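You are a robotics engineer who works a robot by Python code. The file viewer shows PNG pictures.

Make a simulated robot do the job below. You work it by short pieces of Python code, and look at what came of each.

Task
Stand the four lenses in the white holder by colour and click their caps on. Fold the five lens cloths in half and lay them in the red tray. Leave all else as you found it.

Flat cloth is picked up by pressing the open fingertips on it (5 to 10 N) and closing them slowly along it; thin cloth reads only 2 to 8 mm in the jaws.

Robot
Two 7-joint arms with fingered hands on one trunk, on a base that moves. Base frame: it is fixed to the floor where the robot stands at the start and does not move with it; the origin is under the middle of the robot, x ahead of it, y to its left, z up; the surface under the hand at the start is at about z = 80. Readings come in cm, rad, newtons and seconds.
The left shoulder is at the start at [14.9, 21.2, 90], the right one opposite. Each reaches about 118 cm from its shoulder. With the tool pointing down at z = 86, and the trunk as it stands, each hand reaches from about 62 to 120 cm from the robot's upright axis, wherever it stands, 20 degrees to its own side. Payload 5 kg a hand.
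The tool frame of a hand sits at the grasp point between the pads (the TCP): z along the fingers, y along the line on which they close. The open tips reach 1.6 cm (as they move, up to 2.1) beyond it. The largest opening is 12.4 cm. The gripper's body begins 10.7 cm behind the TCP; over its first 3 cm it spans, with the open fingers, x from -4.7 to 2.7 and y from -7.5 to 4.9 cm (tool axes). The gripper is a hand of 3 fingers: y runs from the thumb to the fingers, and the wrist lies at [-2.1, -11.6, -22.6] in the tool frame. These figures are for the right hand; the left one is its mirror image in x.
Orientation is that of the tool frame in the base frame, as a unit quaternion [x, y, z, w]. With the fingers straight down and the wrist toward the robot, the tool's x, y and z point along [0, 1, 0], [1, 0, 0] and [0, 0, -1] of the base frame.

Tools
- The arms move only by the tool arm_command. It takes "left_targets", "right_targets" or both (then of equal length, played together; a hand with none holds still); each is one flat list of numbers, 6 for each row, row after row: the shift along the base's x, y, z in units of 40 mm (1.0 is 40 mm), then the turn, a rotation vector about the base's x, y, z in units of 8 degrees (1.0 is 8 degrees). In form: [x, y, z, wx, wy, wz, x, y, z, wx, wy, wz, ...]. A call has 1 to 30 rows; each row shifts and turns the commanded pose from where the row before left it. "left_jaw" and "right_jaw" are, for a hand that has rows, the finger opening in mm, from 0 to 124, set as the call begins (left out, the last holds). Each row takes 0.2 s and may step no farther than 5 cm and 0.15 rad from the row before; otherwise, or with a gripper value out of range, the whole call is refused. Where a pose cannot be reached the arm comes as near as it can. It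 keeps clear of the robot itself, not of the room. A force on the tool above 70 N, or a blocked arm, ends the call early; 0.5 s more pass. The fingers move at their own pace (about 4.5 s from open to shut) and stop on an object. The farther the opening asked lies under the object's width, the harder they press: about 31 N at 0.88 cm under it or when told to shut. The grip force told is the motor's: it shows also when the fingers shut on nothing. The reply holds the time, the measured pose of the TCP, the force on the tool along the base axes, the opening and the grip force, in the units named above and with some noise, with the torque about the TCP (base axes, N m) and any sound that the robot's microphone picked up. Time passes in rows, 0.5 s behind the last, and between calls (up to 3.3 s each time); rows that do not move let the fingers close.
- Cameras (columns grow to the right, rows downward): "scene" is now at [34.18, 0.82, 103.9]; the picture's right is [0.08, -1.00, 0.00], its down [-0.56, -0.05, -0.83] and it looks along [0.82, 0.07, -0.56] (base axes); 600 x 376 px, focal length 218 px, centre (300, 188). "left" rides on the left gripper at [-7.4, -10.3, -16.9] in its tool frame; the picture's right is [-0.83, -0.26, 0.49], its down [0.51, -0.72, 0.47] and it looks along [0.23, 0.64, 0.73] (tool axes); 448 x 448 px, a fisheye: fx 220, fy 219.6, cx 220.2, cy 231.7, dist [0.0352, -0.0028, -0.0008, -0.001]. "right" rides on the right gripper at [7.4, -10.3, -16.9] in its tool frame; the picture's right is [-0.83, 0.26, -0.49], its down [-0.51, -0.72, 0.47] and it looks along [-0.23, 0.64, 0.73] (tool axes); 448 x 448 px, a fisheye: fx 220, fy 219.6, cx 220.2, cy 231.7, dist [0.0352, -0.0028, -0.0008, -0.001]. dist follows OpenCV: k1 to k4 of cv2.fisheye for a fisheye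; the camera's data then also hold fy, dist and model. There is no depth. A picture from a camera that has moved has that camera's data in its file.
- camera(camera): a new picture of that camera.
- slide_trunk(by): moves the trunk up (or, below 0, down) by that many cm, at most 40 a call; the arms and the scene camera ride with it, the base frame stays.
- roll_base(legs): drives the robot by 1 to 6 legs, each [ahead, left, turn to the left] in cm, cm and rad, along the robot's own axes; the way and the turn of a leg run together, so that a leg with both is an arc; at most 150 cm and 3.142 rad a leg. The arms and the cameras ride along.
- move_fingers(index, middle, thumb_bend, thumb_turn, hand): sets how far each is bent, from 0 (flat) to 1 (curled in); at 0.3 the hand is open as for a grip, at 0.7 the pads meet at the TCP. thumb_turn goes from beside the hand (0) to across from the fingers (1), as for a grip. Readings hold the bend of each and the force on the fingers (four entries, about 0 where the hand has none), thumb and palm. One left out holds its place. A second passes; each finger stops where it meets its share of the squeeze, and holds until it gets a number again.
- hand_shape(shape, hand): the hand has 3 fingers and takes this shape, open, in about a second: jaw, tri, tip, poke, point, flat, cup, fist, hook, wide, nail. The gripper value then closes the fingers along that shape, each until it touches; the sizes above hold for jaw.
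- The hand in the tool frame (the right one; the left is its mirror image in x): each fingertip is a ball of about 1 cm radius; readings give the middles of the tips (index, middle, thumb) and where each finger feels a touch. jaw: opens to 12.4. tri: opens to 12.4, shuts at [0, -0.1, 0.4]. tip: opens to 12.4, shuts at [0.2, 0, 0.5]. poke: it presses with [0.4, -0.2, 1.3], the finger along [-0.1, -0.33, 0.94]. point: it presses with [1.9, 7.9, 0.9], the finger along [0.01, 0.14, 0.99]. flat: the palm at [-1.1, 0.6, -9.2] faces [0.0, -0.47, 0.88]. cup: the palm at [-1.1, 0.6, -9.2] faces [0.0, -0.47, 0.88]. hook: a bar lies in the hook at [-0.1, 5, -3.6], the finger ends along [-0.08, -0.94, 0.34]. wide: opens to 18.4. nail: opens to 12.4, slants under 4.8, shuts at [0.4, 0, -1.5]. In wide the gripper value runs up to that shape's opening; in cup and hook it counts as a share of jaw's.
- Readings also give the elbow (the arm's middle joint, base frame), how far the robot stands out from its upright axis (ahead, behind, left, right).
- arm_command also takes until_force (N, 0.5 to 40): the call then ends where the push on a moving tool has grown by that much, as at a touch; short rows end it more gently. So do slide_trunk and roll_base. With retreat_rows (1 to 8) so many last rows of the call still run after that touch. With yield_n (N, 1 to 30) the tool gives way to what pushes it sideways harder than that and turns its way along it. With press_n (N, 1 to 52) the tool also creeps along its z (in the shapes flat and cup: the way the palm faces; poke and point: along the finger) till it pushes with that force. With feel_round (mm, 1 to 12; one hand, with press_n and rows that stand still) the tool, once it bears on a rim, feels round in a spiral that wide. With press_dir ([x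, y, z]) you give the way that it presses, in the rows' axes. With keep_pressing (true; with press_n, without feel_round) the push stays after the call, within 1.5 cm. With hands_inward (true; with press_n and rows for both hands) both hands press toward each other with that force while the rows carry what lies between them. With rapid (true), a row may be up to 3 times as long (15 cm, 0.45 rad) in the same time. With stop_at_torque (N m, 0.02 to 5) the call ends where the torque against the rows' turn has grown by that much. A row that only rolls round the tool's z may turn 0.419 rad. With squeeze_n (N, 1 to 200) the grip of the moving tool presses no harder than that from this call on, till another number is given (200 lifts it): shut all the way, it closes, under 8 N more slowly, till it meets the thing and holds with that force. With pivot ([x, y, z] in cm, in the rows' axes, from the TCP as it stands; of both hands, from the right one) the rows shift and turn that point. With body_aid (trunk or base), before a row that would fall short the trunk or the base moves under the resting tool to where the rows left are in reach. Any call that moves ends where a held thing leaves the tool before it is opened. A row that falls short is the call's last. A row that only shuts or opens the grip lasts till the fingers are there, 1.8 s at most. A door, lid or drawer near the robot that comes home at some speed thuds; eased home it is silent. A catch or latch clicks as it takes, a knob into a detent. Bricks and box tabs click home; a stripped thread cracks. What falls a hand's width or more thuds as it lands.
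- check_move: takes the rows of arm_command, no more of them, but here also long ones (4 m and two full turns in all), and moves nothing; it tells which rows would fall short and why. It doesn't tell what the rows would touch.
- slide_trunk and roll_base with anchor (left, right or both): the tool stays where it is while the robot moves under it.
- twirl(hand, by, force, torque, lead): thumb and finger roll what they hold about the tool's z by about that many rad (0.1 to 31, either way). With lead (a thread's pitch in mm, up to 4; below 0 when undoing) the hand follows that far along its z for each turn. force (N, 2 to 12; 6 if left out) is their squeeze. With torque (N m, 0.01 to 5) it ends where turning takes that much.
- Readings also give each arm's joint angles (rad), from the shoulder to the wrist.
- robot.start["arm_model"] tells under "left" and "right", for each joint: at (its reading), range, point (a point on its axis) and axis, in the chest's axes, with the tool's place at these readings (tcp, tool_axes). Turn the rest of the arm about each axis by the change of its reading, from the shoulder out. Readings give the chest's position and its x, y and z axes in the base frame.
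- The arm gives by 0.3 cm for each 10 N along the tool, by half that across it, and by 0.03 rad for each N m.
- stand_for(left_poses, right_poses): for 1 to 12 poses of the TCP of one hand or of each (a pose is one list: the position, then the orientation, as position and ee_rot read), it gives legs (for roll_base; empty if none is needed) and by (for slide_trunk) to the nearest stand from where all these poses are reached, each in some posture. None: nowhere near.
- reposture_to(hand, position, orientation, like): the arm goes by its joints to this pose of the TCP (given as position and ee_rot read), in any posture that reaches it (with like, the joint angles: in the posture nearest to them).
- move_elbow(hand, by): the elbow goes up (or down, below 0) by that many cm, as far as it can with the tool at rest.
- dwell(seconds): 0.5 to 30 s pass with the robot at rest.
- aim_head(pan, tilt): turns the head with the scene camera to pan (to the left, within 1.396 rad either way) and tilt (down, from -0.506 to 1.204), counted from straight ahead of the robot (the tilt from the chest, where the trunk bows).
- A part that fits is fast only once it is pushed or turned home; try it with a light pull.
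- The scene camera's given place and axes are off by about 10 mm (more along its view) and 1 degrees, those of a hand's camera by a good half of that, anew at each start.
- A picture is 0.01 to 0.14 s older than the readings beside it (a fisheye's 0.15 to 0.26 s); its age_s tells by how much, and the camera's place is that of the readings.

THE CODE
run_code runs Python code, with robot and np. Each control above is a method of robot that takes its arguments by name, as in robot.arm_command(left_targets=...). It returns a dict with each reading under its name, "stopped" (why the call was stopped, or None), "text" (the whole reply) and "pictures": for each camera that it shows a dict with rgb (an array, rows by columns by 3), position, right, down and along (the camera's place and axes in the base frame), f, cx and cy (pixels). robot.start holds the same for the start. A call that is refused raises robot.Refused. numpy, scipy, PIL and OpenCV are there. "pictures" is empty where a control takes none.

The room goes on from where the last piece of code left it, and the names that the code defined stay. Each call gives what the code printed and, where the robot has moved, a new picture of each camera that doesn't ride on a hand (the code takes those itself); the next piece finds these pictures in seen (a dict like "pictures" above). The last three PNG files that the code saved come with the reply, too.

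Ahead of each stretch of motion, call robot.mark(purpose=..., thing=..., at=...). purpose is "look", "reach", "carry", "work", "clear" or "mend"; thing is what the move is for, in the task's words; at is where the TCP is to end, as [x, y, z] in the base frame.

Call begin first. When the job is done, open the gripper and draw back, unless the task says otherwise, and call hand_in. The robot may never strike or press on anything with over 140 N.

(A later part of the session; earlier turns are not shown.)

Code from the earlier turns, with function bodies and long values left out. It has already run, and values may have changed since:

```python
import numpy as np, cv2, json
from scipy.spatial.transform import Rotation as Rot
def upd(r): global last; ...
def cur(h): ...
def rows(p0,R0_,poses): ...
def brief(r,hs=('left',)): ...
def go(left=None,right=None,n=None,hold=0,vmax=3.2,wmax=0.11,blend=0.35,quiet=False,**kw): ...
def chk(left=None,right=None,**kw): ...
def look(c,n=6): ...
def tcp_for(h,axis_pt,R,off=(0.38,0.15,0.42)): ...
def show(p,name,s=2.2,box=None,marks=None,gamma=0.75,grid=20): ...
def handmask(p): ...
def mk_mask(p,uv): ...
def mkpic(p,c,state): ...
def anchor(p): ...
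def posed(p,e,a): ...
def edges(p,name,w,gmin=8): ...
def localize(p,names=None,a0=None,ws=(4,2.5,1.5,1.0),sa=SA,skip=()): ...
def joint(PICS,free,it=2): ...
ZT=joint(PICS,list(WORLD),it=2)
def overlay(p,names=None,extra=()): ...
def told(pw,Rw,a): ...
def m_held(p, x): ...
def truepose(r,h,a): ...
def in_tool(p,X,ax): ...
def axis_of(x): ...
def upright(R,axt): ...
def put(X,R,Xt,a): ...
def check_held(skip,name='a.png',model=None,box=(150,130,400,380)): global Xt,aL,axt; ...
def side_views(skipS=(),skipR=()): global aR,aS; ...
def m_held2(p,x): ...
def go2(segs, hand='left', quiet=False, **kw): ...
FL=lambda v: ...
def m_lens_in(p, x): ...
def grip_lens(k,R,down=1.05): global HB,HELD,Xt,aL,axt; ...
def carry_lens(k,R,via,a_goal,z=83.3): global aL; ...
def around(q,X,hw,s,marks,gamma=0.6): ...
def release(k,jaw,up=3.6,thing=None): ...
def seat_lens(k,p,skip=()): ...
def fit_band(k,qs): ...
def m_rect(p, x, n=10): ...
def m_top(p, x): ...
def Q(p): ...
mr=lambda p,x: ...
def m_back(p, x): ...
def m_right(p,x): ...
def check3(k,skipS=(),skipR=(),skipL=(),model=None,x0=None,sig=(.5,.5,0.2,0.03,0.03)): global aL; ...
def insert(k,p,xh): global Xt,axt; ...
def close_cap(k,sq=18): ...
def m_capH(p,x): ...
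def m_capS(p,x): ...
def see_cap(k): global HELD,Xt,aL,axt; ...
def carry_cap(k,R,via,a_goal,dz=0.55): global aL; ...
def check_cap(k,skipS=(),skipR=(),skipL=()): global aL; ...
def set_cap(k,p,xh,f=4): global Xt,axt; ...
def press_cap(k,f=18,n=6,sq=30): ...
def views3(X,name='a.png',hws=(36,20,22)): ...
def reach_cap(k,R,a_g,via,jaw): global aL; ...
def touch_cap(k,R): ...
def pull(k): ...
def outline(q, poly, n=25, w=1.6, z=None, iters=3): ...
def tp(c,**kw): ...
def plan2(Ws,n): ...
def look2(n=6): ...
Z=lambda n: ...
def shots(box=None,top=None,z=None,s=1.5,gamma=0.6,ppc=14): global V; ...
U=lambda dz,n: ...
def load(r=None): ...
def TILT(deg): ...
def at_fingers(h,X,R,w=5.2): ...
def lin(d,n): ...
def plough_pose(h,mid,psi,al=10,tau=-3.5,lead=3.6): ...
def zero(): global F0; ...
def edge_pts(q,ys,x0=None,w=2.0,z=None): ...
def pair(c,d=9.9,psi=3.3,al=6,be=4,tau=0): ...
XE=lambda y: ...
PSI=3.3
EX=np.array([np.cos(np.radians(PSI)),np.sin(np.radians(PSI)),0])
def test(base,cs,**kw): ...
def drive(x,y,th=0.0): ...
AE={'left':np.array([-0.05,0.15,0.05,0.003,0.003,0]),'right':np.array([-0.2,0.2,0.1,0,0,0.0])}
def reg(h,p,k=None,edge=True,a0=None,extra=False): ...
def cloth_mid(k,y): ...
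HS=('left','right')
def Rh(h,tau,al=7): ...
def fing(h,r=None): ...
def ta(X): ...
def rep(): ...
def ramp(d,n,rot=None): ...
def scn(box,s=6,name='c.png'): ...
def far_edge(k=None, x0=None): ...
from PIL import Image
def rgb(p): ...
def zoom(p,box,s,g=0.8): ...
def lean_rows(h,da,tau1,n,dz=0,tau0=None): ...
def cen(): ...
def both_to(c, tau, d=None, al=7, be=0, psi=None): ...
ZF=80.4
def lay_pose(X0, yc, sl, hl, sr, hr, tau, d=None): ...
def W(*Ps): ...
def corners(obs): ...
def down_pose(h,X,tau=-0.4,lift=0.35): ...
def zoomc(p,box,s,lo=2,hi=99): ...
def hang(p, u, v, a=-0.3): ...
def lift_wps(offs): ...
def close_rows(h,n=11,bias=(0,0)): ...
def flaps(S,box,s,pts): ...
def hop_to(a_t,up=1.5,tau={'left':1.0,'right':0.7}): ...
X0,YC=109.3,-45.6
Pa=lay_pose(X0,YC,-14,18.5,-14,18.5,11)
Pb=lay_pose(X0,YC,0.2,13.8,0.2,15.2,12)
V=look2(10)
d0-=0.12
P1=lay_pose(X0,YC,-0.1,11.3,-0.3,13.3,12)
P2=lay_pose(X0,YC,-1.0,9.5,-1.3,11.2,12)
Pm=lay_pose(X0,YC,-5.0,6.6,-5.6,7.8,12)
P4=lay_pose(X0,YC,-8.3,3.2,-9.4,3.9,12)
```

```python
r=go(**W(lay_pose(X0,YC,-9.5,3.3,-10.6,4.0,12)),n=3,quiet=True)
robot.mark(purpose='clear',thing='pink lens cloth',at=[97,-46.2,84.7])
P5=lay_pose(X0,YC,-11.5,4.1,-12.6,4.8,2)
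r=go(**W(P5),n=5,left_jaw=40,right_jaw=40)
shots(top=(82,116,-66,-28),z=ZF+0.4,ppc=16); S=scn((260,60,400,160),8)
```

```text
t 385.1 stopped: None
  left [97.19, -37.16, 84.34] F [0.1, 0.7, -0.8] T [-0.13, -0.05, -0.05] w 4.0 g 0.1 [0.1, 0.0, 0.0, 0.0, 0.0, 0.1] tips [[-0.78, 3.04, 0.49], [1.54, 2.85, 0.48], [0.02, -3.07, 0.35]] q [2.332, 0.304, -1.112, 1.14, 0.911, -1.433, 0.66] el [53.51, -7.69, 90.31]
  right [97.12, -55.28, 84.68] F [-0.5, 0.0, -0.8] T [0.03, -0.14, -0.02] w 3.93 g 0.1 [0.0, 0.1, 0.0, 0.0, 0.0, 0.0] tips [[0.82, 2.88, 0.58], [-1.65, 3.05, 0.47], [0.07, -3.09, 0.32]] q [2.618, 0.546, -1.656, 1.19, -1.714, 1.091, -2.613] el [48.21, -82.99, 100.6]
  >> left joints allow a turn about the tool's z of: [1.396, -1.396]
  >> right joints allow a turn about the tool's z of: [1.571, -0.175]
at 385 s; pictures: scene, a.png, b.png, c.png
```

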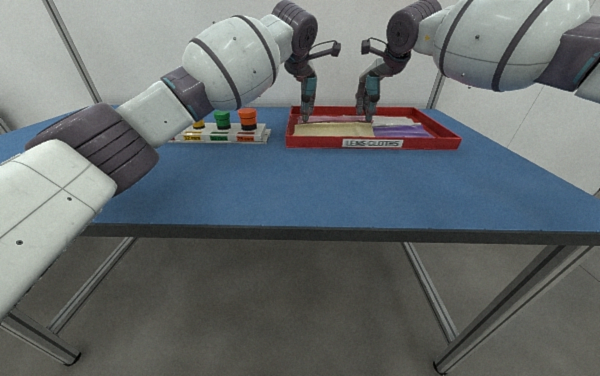

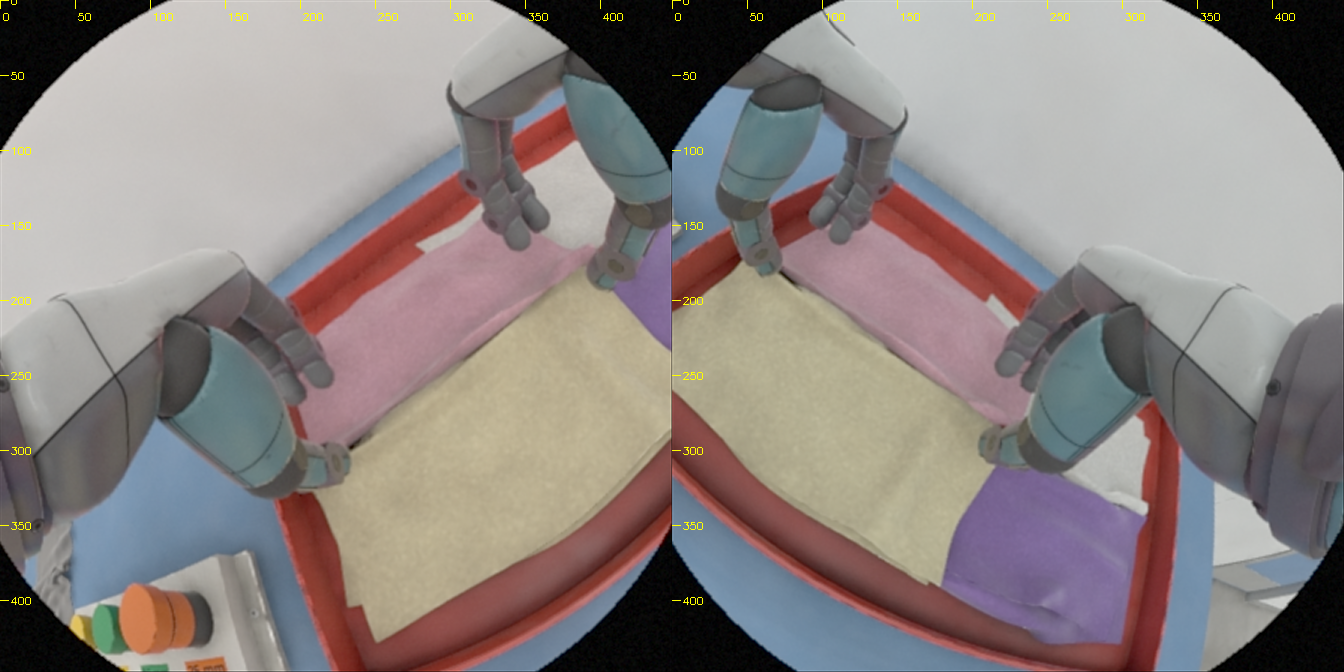

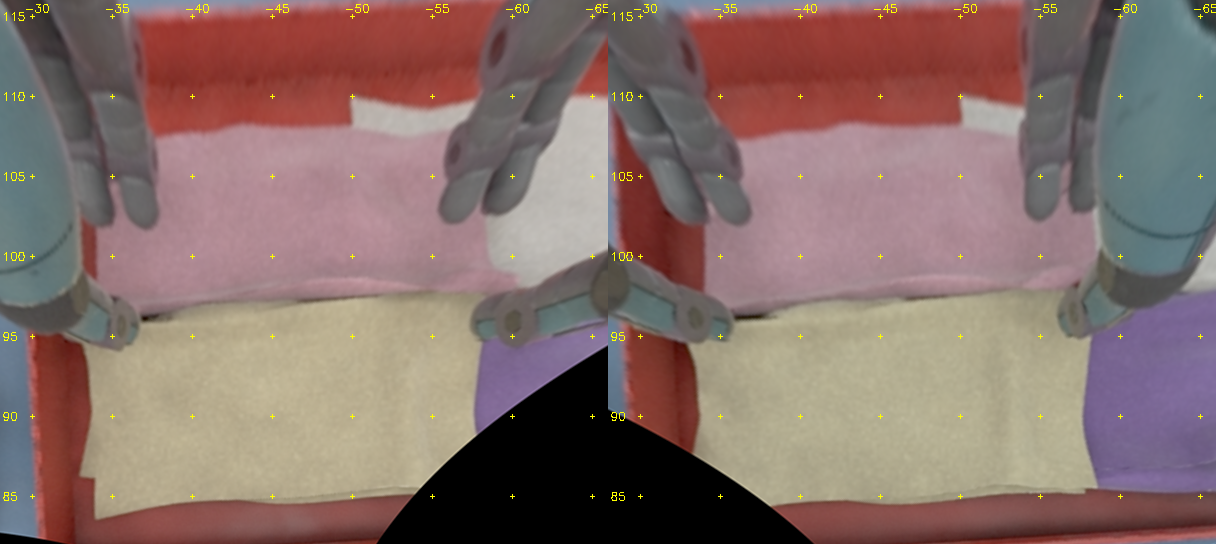

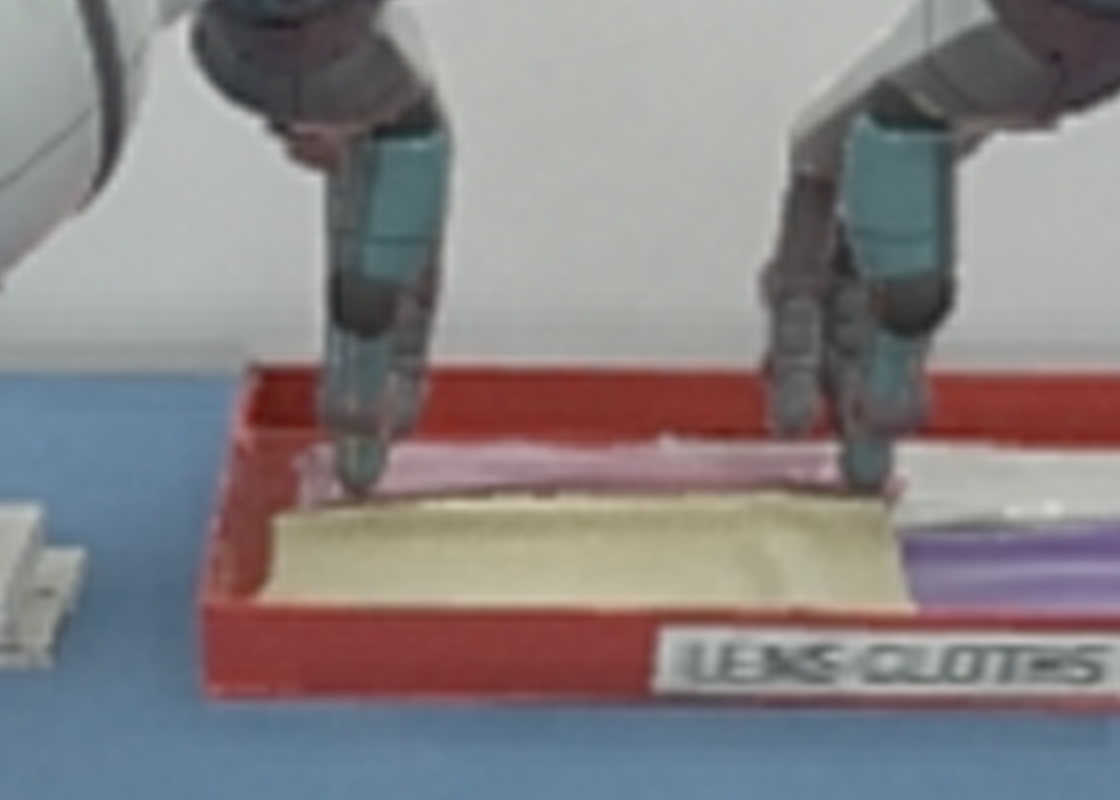

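```python
robot.mark(purpose='reach',thing='grey lens cloth',at=[91.5,26.5,81.7])
Pu=pair([96.5,-45,89],d=9.3,psi=PSI,al=7,be=0,tau=3); Pv=pair([96.5,-35,95],d=9.6,psi=PSI,al=7,be=0,tau=8)
r=go(**W(Pu,Pv),left_jaw=44,right_jaw=44,vmax=3.4,quiet=True)
shots(top=(78,116,-80,-28),z=ZF+0.6,ppc=14); Image.open('b.png').save('c.png')
r=drive(-20,21)
shots(top=(74,114,6,46),ppc=16,gamma=0.6)
```

```text
t 392.6 stopped: None
  left [83.62, 35.4, 95.03] F [0.1, 0.6, -0.5] T [-0.1, -0.04, -0.05] w 4.32 g 0.1 [0.0, 0.0, 0.0, 0.1, 0.0, 0.0] tips [[-0.7, 3.08, 0.56], [1.6, 3.09, 0.51], [0.03, -3.19, 0.28]] q [2.412, 0.48, -1.051, 1.241, 0.958, -1.456, 0.56] el [38.32, 61.21, 94.09]
  right [84.77, 16.2, 95.15] F [-0.7, 0.4, -0.5] T [-0.02, -0.16, -0.04] w 4.34 g 0.0 [0.1, 0.1, 0.0, 0.0, 0.0, 0.0] tips [[0.72, 3.06, 0.43], [-1.62, 3.23, 0.52], [-0.03, -3.26, 0.34]] q [2.712, 0.391, -1.618, 1.134, -1.763, 1.14, -2.513] el [37.39, -15.39, 105.6]
[-20.33, 20.8, 0.001] [113.0, 30.0, 50.0, 44.0]
at 393 s; pictures: scene, c.png, a.png, b.png
```

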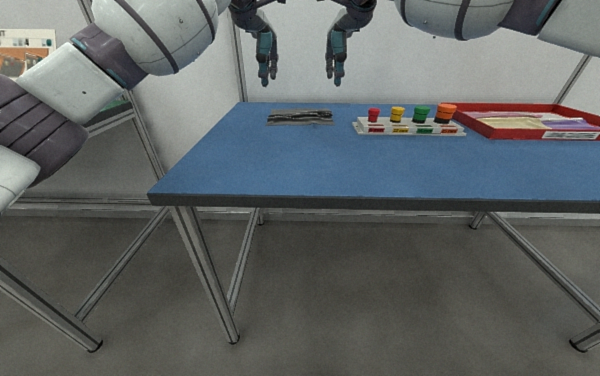

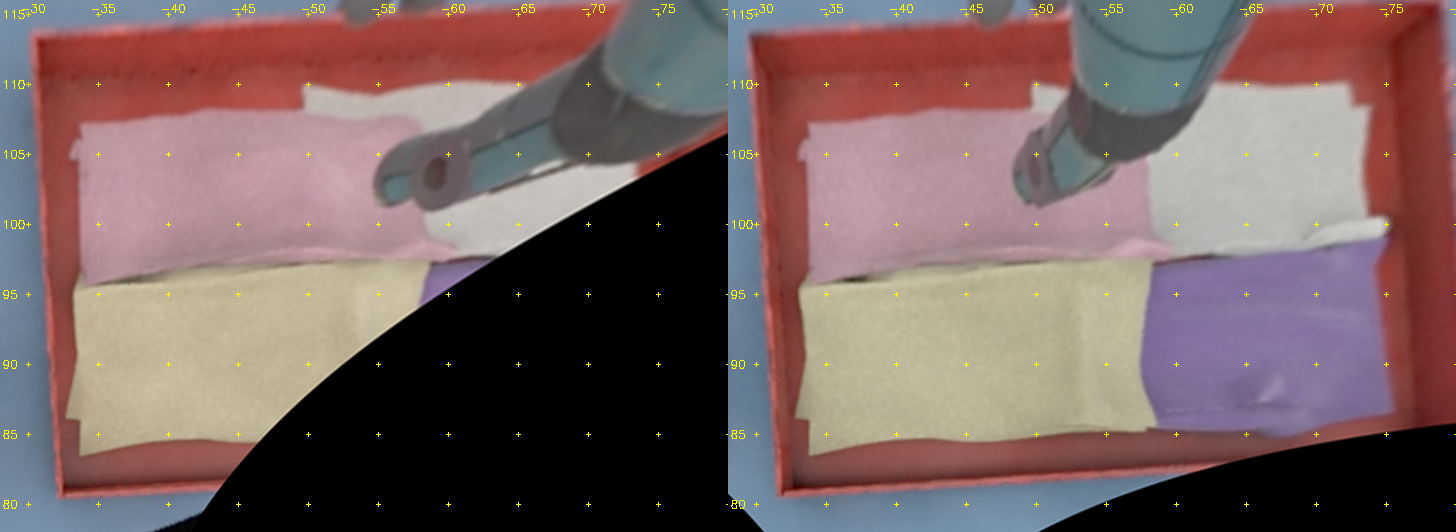

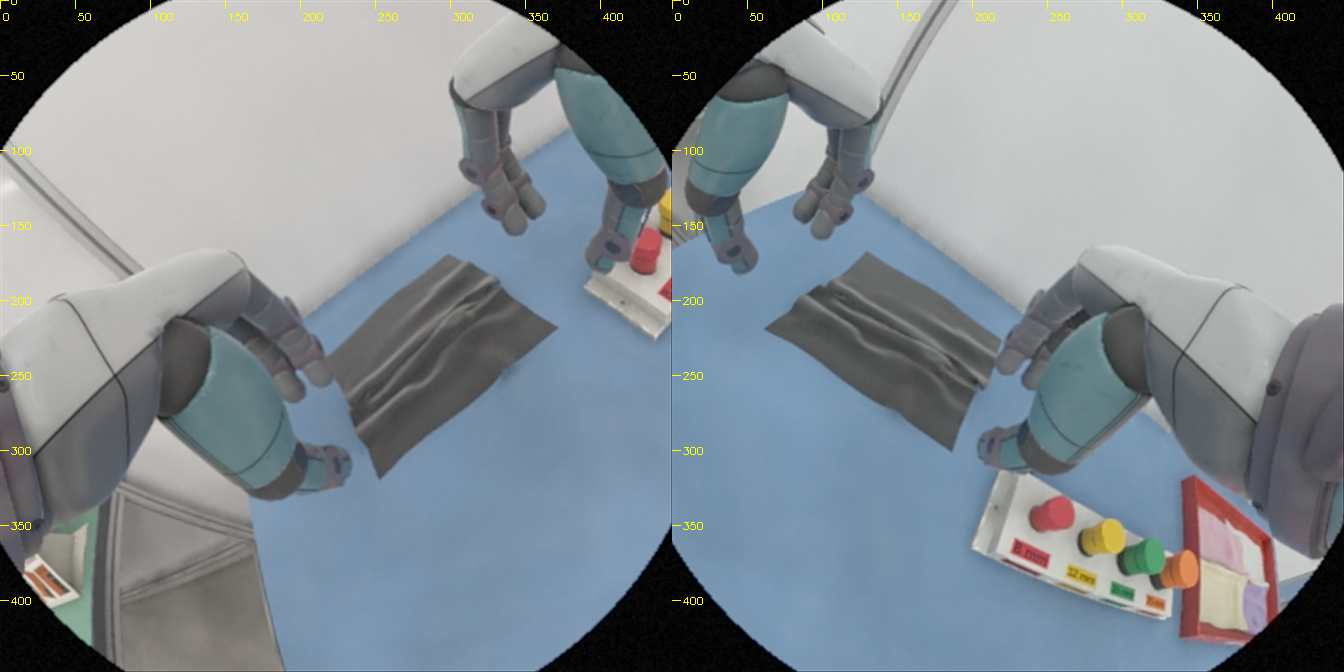

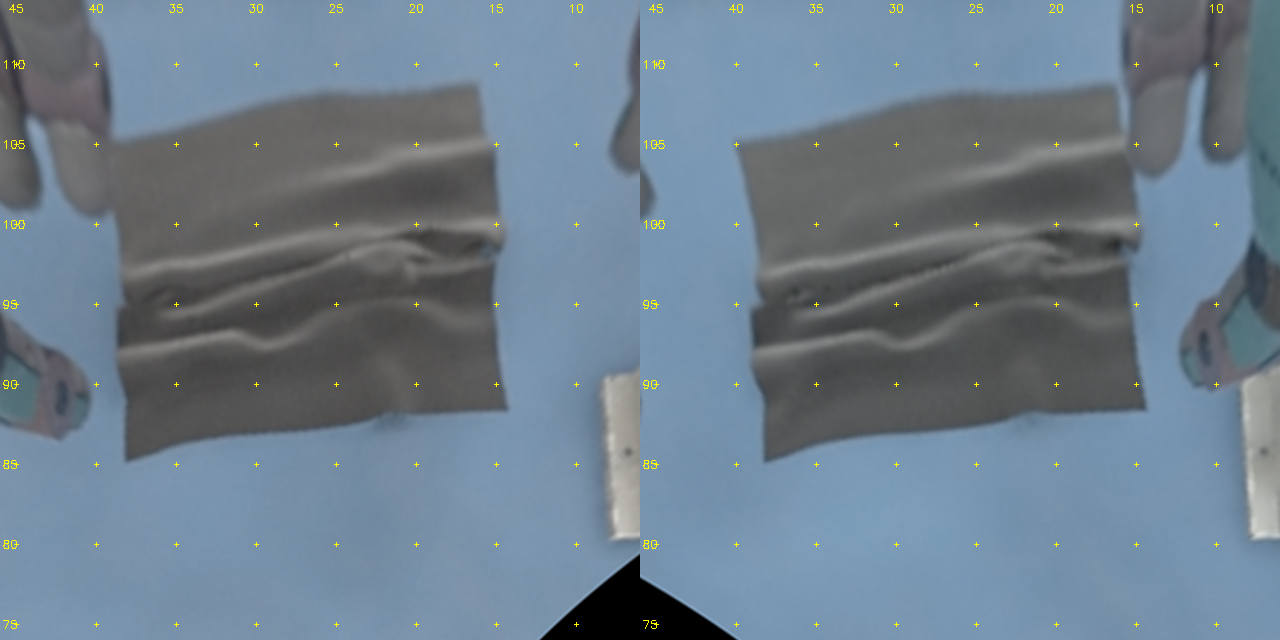

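```python
def at_thumb(h,X,tau,lift=0.35):
    R=Rh(h,tau); return np.array([X[0],X[1],ZT+1.25+lift])-R.apply([0,-3.25,0.33])-AE[h][:3],R
T={'left':at_thumb('left',(88.3,35.4),12),'right':at_thumb('right',(90.5,17.2),12)}
Wp={h:[(T[h][0]+[-0.5,0,4],T[h][1]),T[h]] for h in HS}
chk(**Wp,vmax=2.6)
r=go(**Wp,vmax=2.6,quiet=True); rep()
zero()
robot.mark(purpose='work',thing='grey lens cloth',at=[48,24,81.4])
r=upd(robot.arm_command(left_targets=Z(4)+ramp(-10.0*EX,18),right_targets=Z(4)+ramp(-11.1*EX,18),press_n=5.5,press_dir=[0,0,-1],keep_pressing=True)); brief(r,HS); rep(); load()
shots(top=(70,110,6,46),ppc=16,gamma=0.6)
```

```text
8 rows: every row is in reach
left fingertips at the last pose, as now bent (base frame): [[94.4, 33.9, 82.7], [94.5, 36.3, 82.7], [88.2, 35.1, 81.6]]
right fingertips at the last pose, as now bent (base frame): [[96.4, 19.3, 82.3], [96.9, 17.0, 82.4], [90.3, 17.4, 81.2]]
   left edge dist/height  index 47.85 2.65  middle 48.13 2.77  thumb 41.66 1.62 y [34.2 36.5 35.2]
   right edge dist/height  index 48.97 2.76  middle 49.43 2.76  thumb 42.90 1.57 y [19.  16.7 17.1]
t 399.3 stopped: None
  left [81.46, 34.4, 82.18] F [4.4, 0.7, 6.3] T [-0.11, 0.12, -0.07] w 4.29 g 0.1 [0.0, 0.0, 0.0, 0.0, 6.0, 0.0] tips [[-0.7, 3.08, 0.56], [1.6, 3.09, 0.51], [0.02, -3.13, 0.36]] q [2.19, 0.576, -1.051, 1.504, 0.789, -1.356, 0.712] el [36.09, 65.28, 84.8]
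  right [82.39, 17.3, 81.82] F [3.2, 0.9, 4.5] T [-0.01, -0.03, -0.03] w 4.5 g 0.0 [0.0, 0.0, 0.1, 0.0, 4.2, 0.0] tips [[0.72, 3.06, 0.43], [-1.62, 3.23, 0.52], [-0.13, -3.28, 0.24]] q [2.59, 0.492, -1.686, 1.415, -2.026, 1.014, -2.227] el [37.3, -20.01, 99.69]
  >> left joints allow a turn about the tool's z of: [2.094, -2.443]
  >> right joints allow a turn about the tool's z of: [2.094, -0.524]
   left edge dist/height  index 37.99 2.30  middle 38.26 2.42  thumb 32.01 1.23 y [33.7 36.  34.8]
   right edge dist/height  index 37.86 2.38  middle 38.32 2.38  thumb 31.76 1.28 y [18.3 16.  16.3]
   left F [4.3 0.  6.5] centre of pressure x,y -2.9 -0.3
   right F [3.8 0.5 4.6] centre of pressure x,y -2.7 0.5
at 399 s; pictures: scene, a.png, b.png
```

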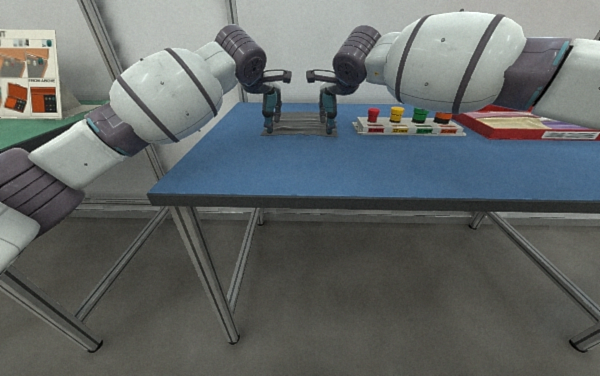

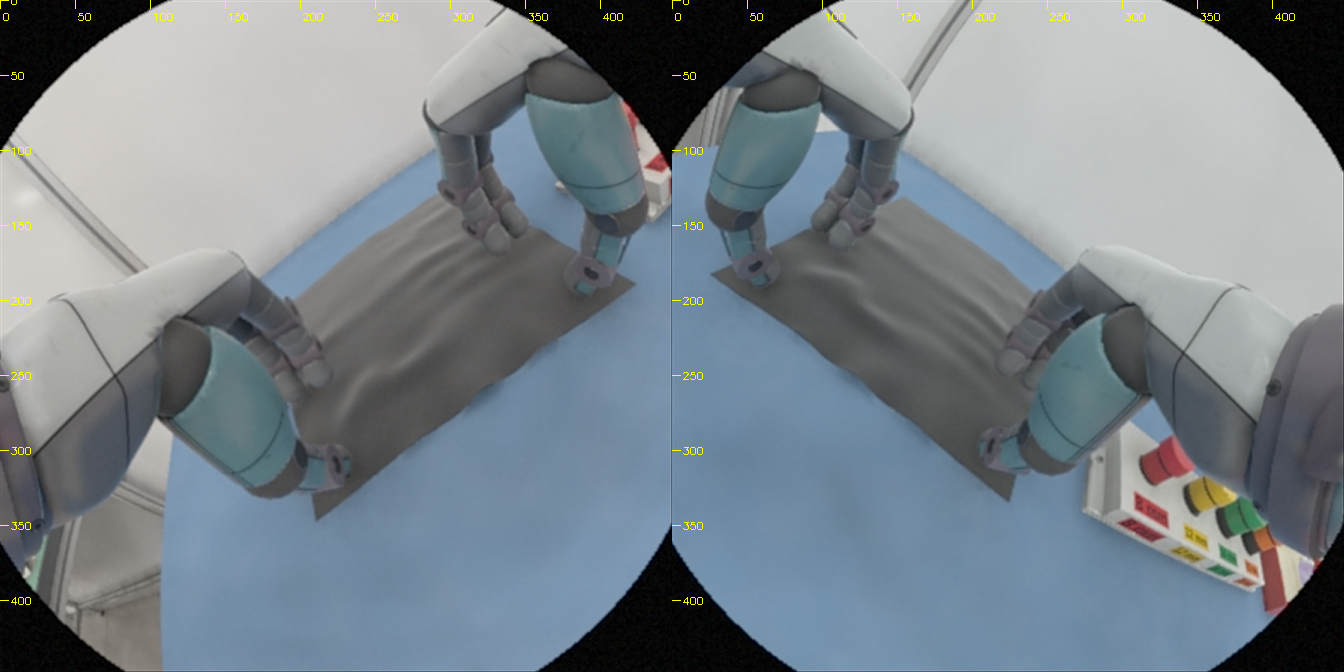

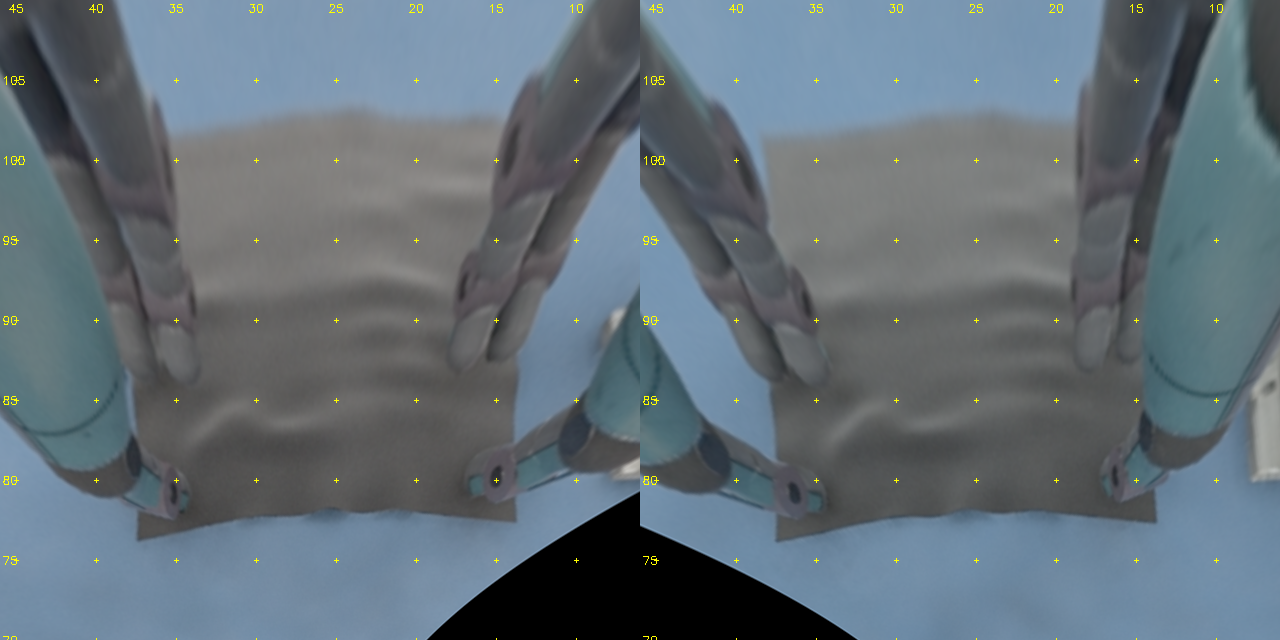

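```python
def thumb_rows(h,da,tau1,n):
    p,R=cur(h); o=np.array([0,-3.25,0.33]); X0_=p+R.apply(o); R1=Rh(h,tau1); rv=(R1*R.inv()).as_rotvec()
    w=np.ones(n); w[0]=0.5; w[-1]=0.6; s=np.cumsum(w)/w.sum(); ps=[]
    for t in s:
        Rt=Rot.from_rotvec(rv*t)*R; ps.append((X0_+t*da*EX-Rt.apply(o),Rt))
    return rows(p,R,ps)
r=upd(robot.arm_command(left_targets=thumb_rows('left',-7,0.3,11),right_targets=thumb_rows('right',-7,0.0,11),press_n=6,press_dir=[0,0,-1],keep_pressing=True)); rep(); load()
r=upd(robot.roll_base(legs=[[-10.3,-0.6,0]])); brief(r,HS); print(r['robot x, y, heading']); rep(); load()
shots(top=(50,90,5,45),ppc=16,gamma=0.6)
```

```text
left edge dist/height  index 31.06 0.97  middle 31.35 1.00  thumb 24.67 1.08 y [33.3 35.6 34.5]
   right edge dist/height  index 30.96 1.10  middle 31.41 1.02  thumb 24.81 1.23 y [17.9 15.6 16.1]
   left F [2.6 0.  4.2] centre of pressure x,y -0.9 0.5
   right F [ 3.3 -0.5  5.3] centre of pressure x,y -4.1 -0.4
t 403.7 stopped: None
  left [64.26, 33.41, 81.46] F [0.0, 0.1, 3.1] T [-0.08, -0.06, -0.08] w 4.11 g 2.9 [0.1, 0.1, 0.0, 0.0, 0.0, 0.0] tips [[-0.83, 2.67, 0.41], [1.6, 3.01, 0.53], [0.07, -2.89, 0.32]] q [2.187, 0.595, -1.011, 1.576, 0.951, -1.559, 0.733] el [25.39, 65.49, 84.8]
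  right [65.22, 16.25, 81.05] F [0.0, 0.3, 3.8] T [-0.02, -0.09, -0.04] w 3.43 g 3.4 [0.1, 0.0, 0.0, 0.0, 0.0, 0.0] tips [[0.83, 2.14, 0.4], [-1.72, 2.58, 0.4], [0.07, -2.33, 0.2]] q [2.611, 0.524, -1.662, 1.492, -1.836, 1.182, -2.274] el [26.3, -22.01, 100.49]
[-30.42, 19.91, -0.001]
   left edge dist/height  index 20.29 1.12  middle 20.92 0.98  thumb 14.88 1.18 y [32.6 35.  33.8]
   right edge dist/height  index 19.71 1.02  middle 20.45 1.02  thumb 15.36 1.22 y [17.2 14.7 15.6]
   left F [-0.1 -0.6  3.3] centre of pressure x,y 1.6 0.6
   right F [ 0.6 -0.1  3.9] centre of pressure x,y -0.5 0.5
at 404 s; pictures: scene, a.png, b.png
```

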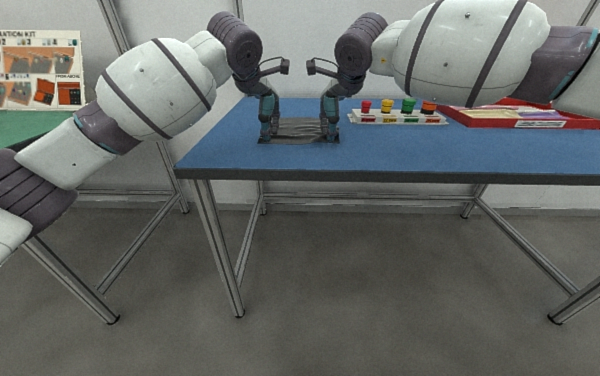

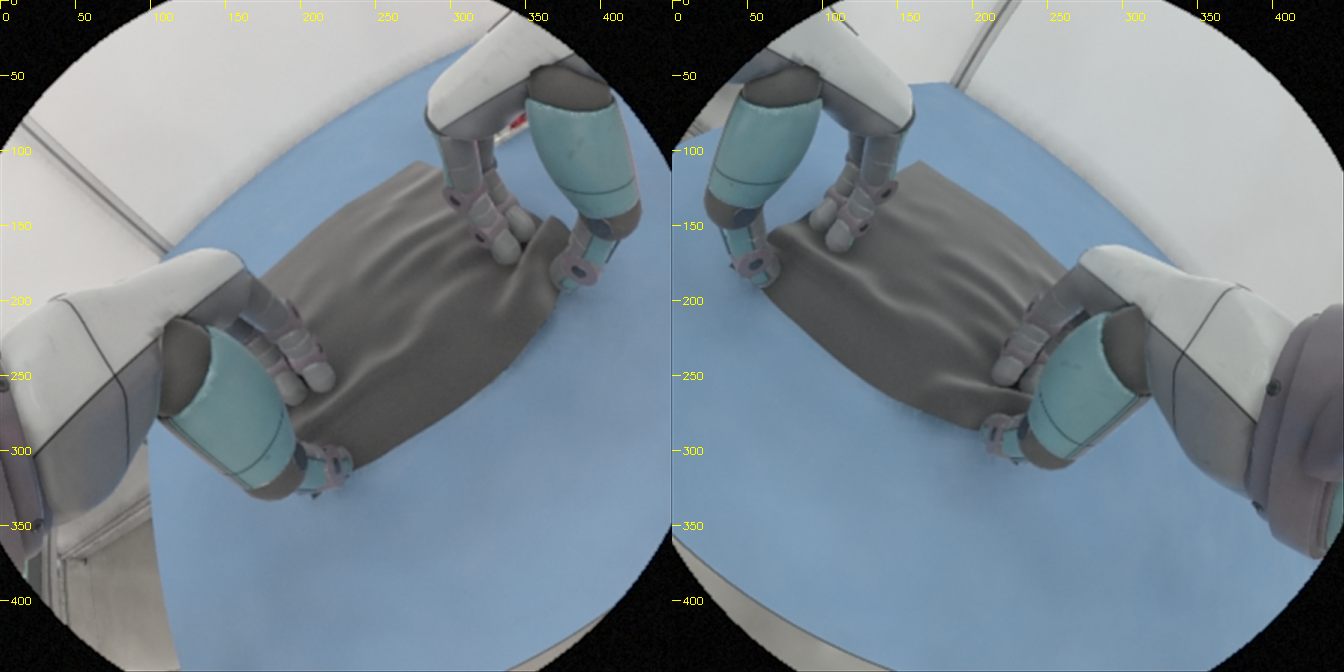

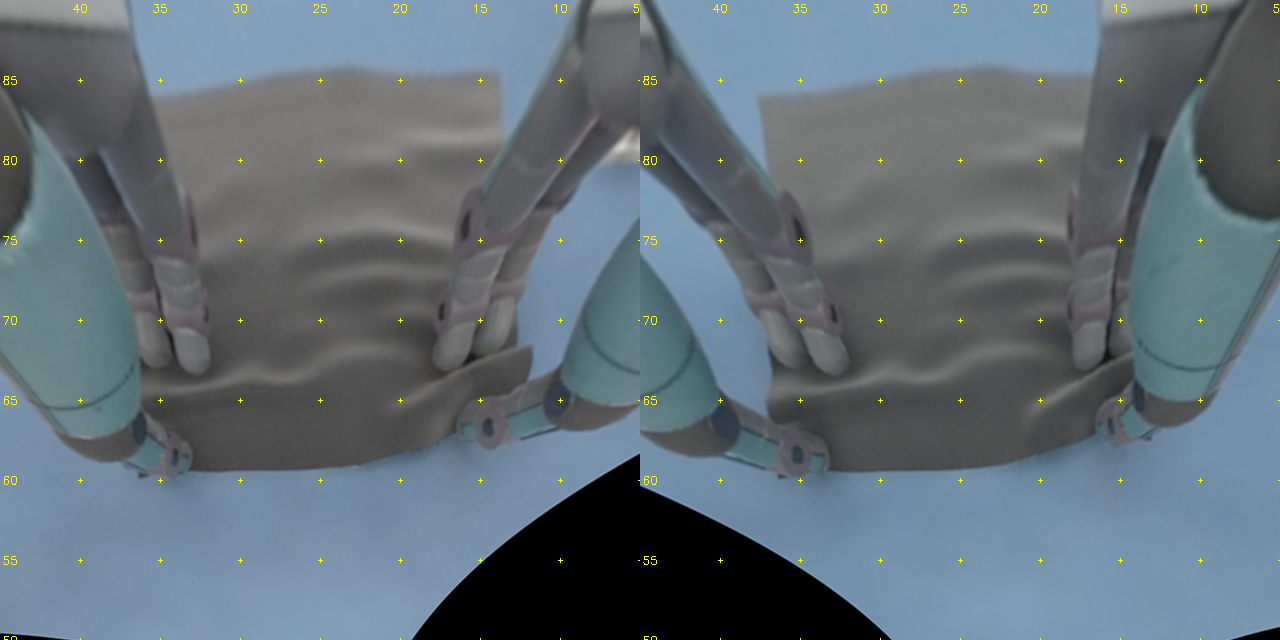

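```python
V=look2(12); S=look('scene',12)
zoomc(V['left'],(160,110,420,360),4).save('a.png'); zoomc(V['right'],(20,110,280,360),4).save('b.png'); zoomc(S,(245,105,355,155),12).save('c.png')
```

```text
at 404 s; pictures: a.png, b.png, c.png
```

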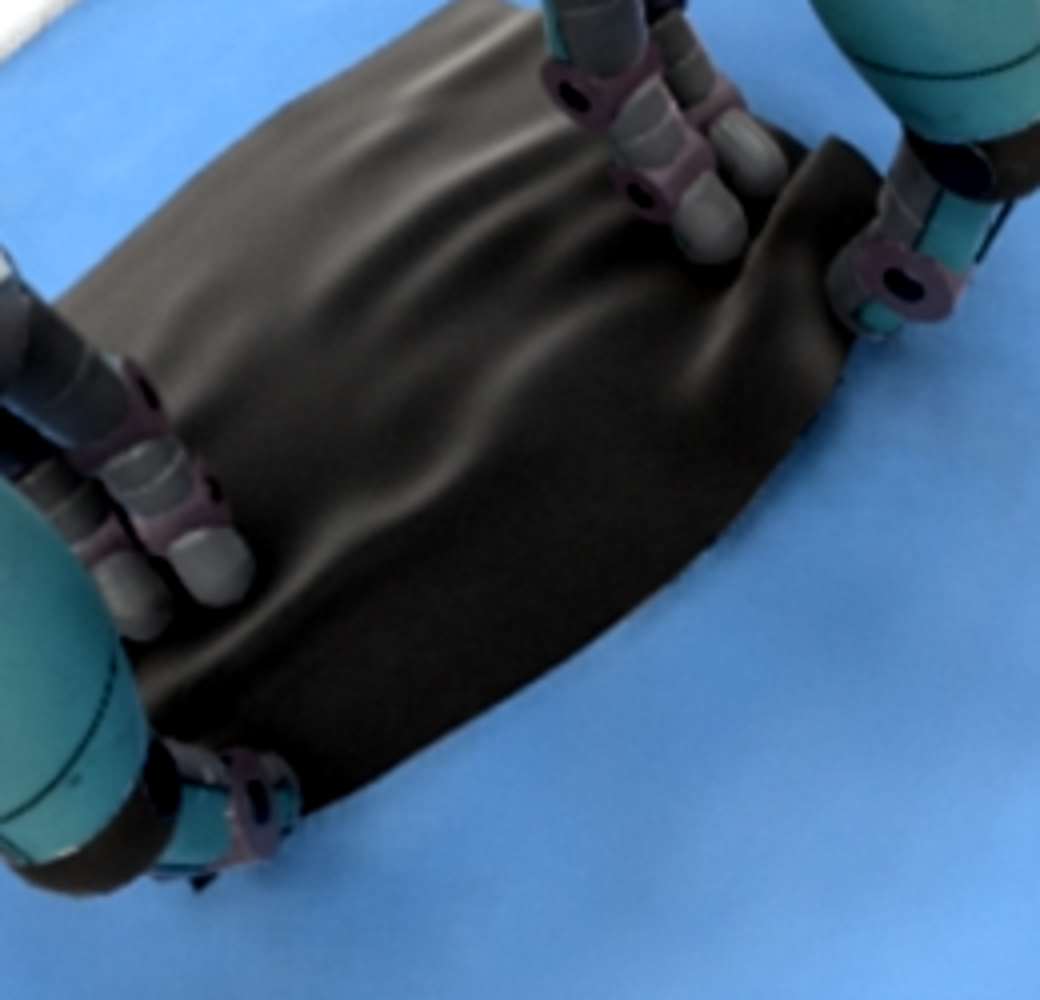

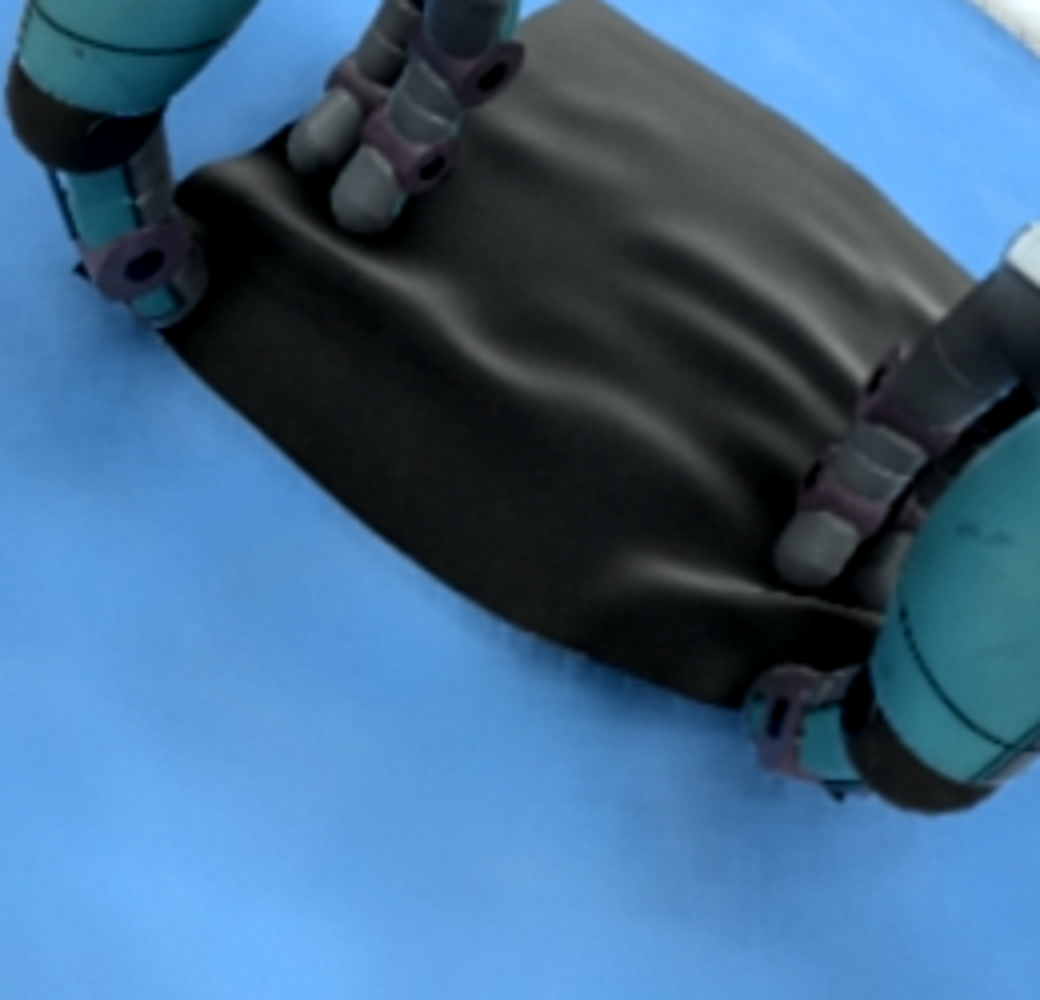

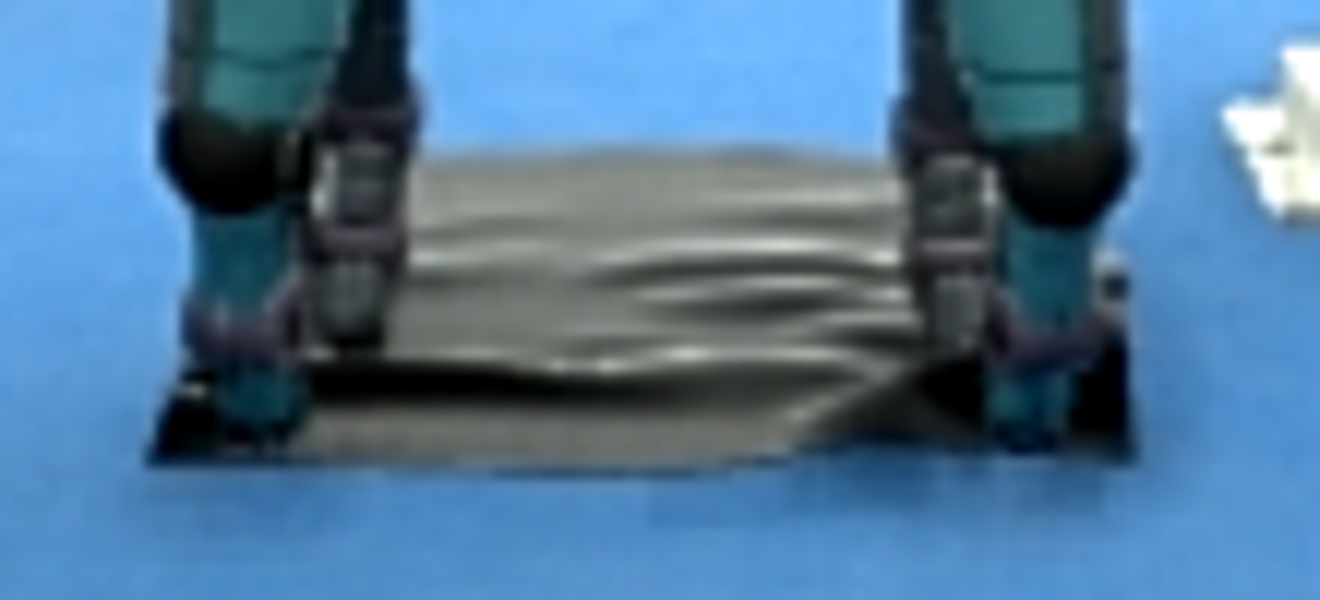

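```python
robot.mark(purpose='mend',thing='grey lens cloth',at=[50.5,23.8,81.7])
Tt={'left':at_thumb('left',(62.9,33.7),12,lift=0.45),'right':at_thumb('right',(64.5,15.7),12,lift=0.45)}
Wp={h:[(cur(h)[0]+[0.2,0,1.6],Rh(h,5)),(Tt[h][0]+[0,0,1.0],Tt[h][1]),Tt[h]] for h in HS}
r=go(**Wp,n=6,quiet=True); rep()
if r['stopped']:
    r=go(**{h:Wp[h][1:] for h in HS},n=4,quiet=True); rep()
zero()
dl=ta(fing('left')[1])-5.0; dr=ta(fing('right')[1])-5.0
r=upd(robot.arm_command(left_targets=Z(4)+ramp(-dl*EX,22),right_targets=Z(4)+ramp(-dr*EX,22),press_n=5.5,press_dir=[0,0,-1])); brief(r,HS); rep(); load()
shots(top=(42,82,4,44),ppc=16,gamma=0.6)
```

```text
t 404.8 stopped: stopped in row 3 (left hand): the held thing left the tool; the commanded pose is now the measured one
  left [64.83, 33.36, 83.05] F [-0.1, 0.6, -0.3] T [-0.1, -0.06, -0.05] w 4.06 g 0.1 [0.1, 0.0, 0.0, 0.0, 0.0, 0.0] tips [[-0.86, 3.26, 0.47], [1.53, 3.19, 0.51], [0.01, -3.2, 0.35]] q [2.185, 0.613, -1.007, 1.632, 0.876, -1.513, 0.756] el [24.9, 66.3, 84.79]
  right [65.87, 16.35, 82.59] F [-0.4, 0.3, -0.1] T [-0.05, -0.09, -0.04] w 4.08 g 0.0 [0.0, 0.0, 0.1, 0.1, 0.0, 0.0] tips [[0.79, 2.98, 0.5], [-1.56, 3.13, 0.52], [0.02, -3.15, 0.36]] q [2.623, 0.548, -1.663, 1.55, -1.941, 1.136, -2.208] el [25.6, -22.99, 100.81]
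  >> left joints allow a turn about the tool's z of: [2.443, -2.618]
  >> right joints allow a turn about the tool's z of: [2.443, -0.524]
  >> stopped in row 3 (left hand): the held thing left the tool; the commanded pose is now the measured one
   left edge dist/height  index 21.47 2.98  middle 21.69 2.96  thumb 15.19 2.40 y [32.5 34.8 33.7]
   right edge dist/height  index 21.24 2.77  middle 21.67 2.80  thumb 15.26 2.27 y [17.4 15.1 15.5]
   left edge dist/height  index 22.47 2.93  middle 22.70 2.94  thumb 16.27 1.76 y [32.4 34.8 33.7]
   right edge dist/height  index 22.93 2.85  middle 23.20 2.94  thumb 16.78 1.74 y [17.8 15.4 15.8]
t 412.1 stopped: None
  left [54.78, 32.72, 82.17] F [4.1, 1.5, 5.6] T [-0.12, 0.09, -0.12] w 4.5 g 0.0 [0.0, 0.0, 0.0, 0.0, 3.6, 0.1] tips [[-0.86, 3.26, 0.47], [1.53, 3.19, 0.51], [-0.01, -3.28, 0.34]] q [2.091, 0.724, -0.96, 1.988, 0.792, -1.6, 0.923] el [21.29, 70.71, 82.01]
  right [55.67, 15.94, 81.93] F [3.5, 0.1, 5.6] T [-0.03, 0.1, 0.0] w 4.45 g 0.0 [0.1, 0.1, 0.0, 0.0, 4.6, 0.0] tips [[0.88, 3.14, 0.55], [-1.56, 3.13, 0.52], [0.01, -3.26, 0.37]] q [2.627, 0.693, -1.648, 1.925, -2.126, 1.213, -1.962] el [22.11, -28.9, 100.1]
  >> left joints allow a turn about the tool's z of: [3.84, -2.094]
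  >> right joints allow a turn about the tool's z of: [5.411, -0.698]
   left edge dist/height  index 11.40 2.40  middle 11.62 2.40  thumb 5.11 1.23 y [31.8 34.2 33.1]
   right edge dist/height  index 11.19 2.38  middle 11.46 2.46  thumb 5.04 1.28 y [17.1 14.7 15.1]
   left F [4.1 0.7 6.1] centre of pressure x,y -3.6 0.0
   right F [ 4.  -0.1  5.6] centre of pressure x,y -4.2 0.0
at 412 s; pictures: scene, a.png, b.png
```

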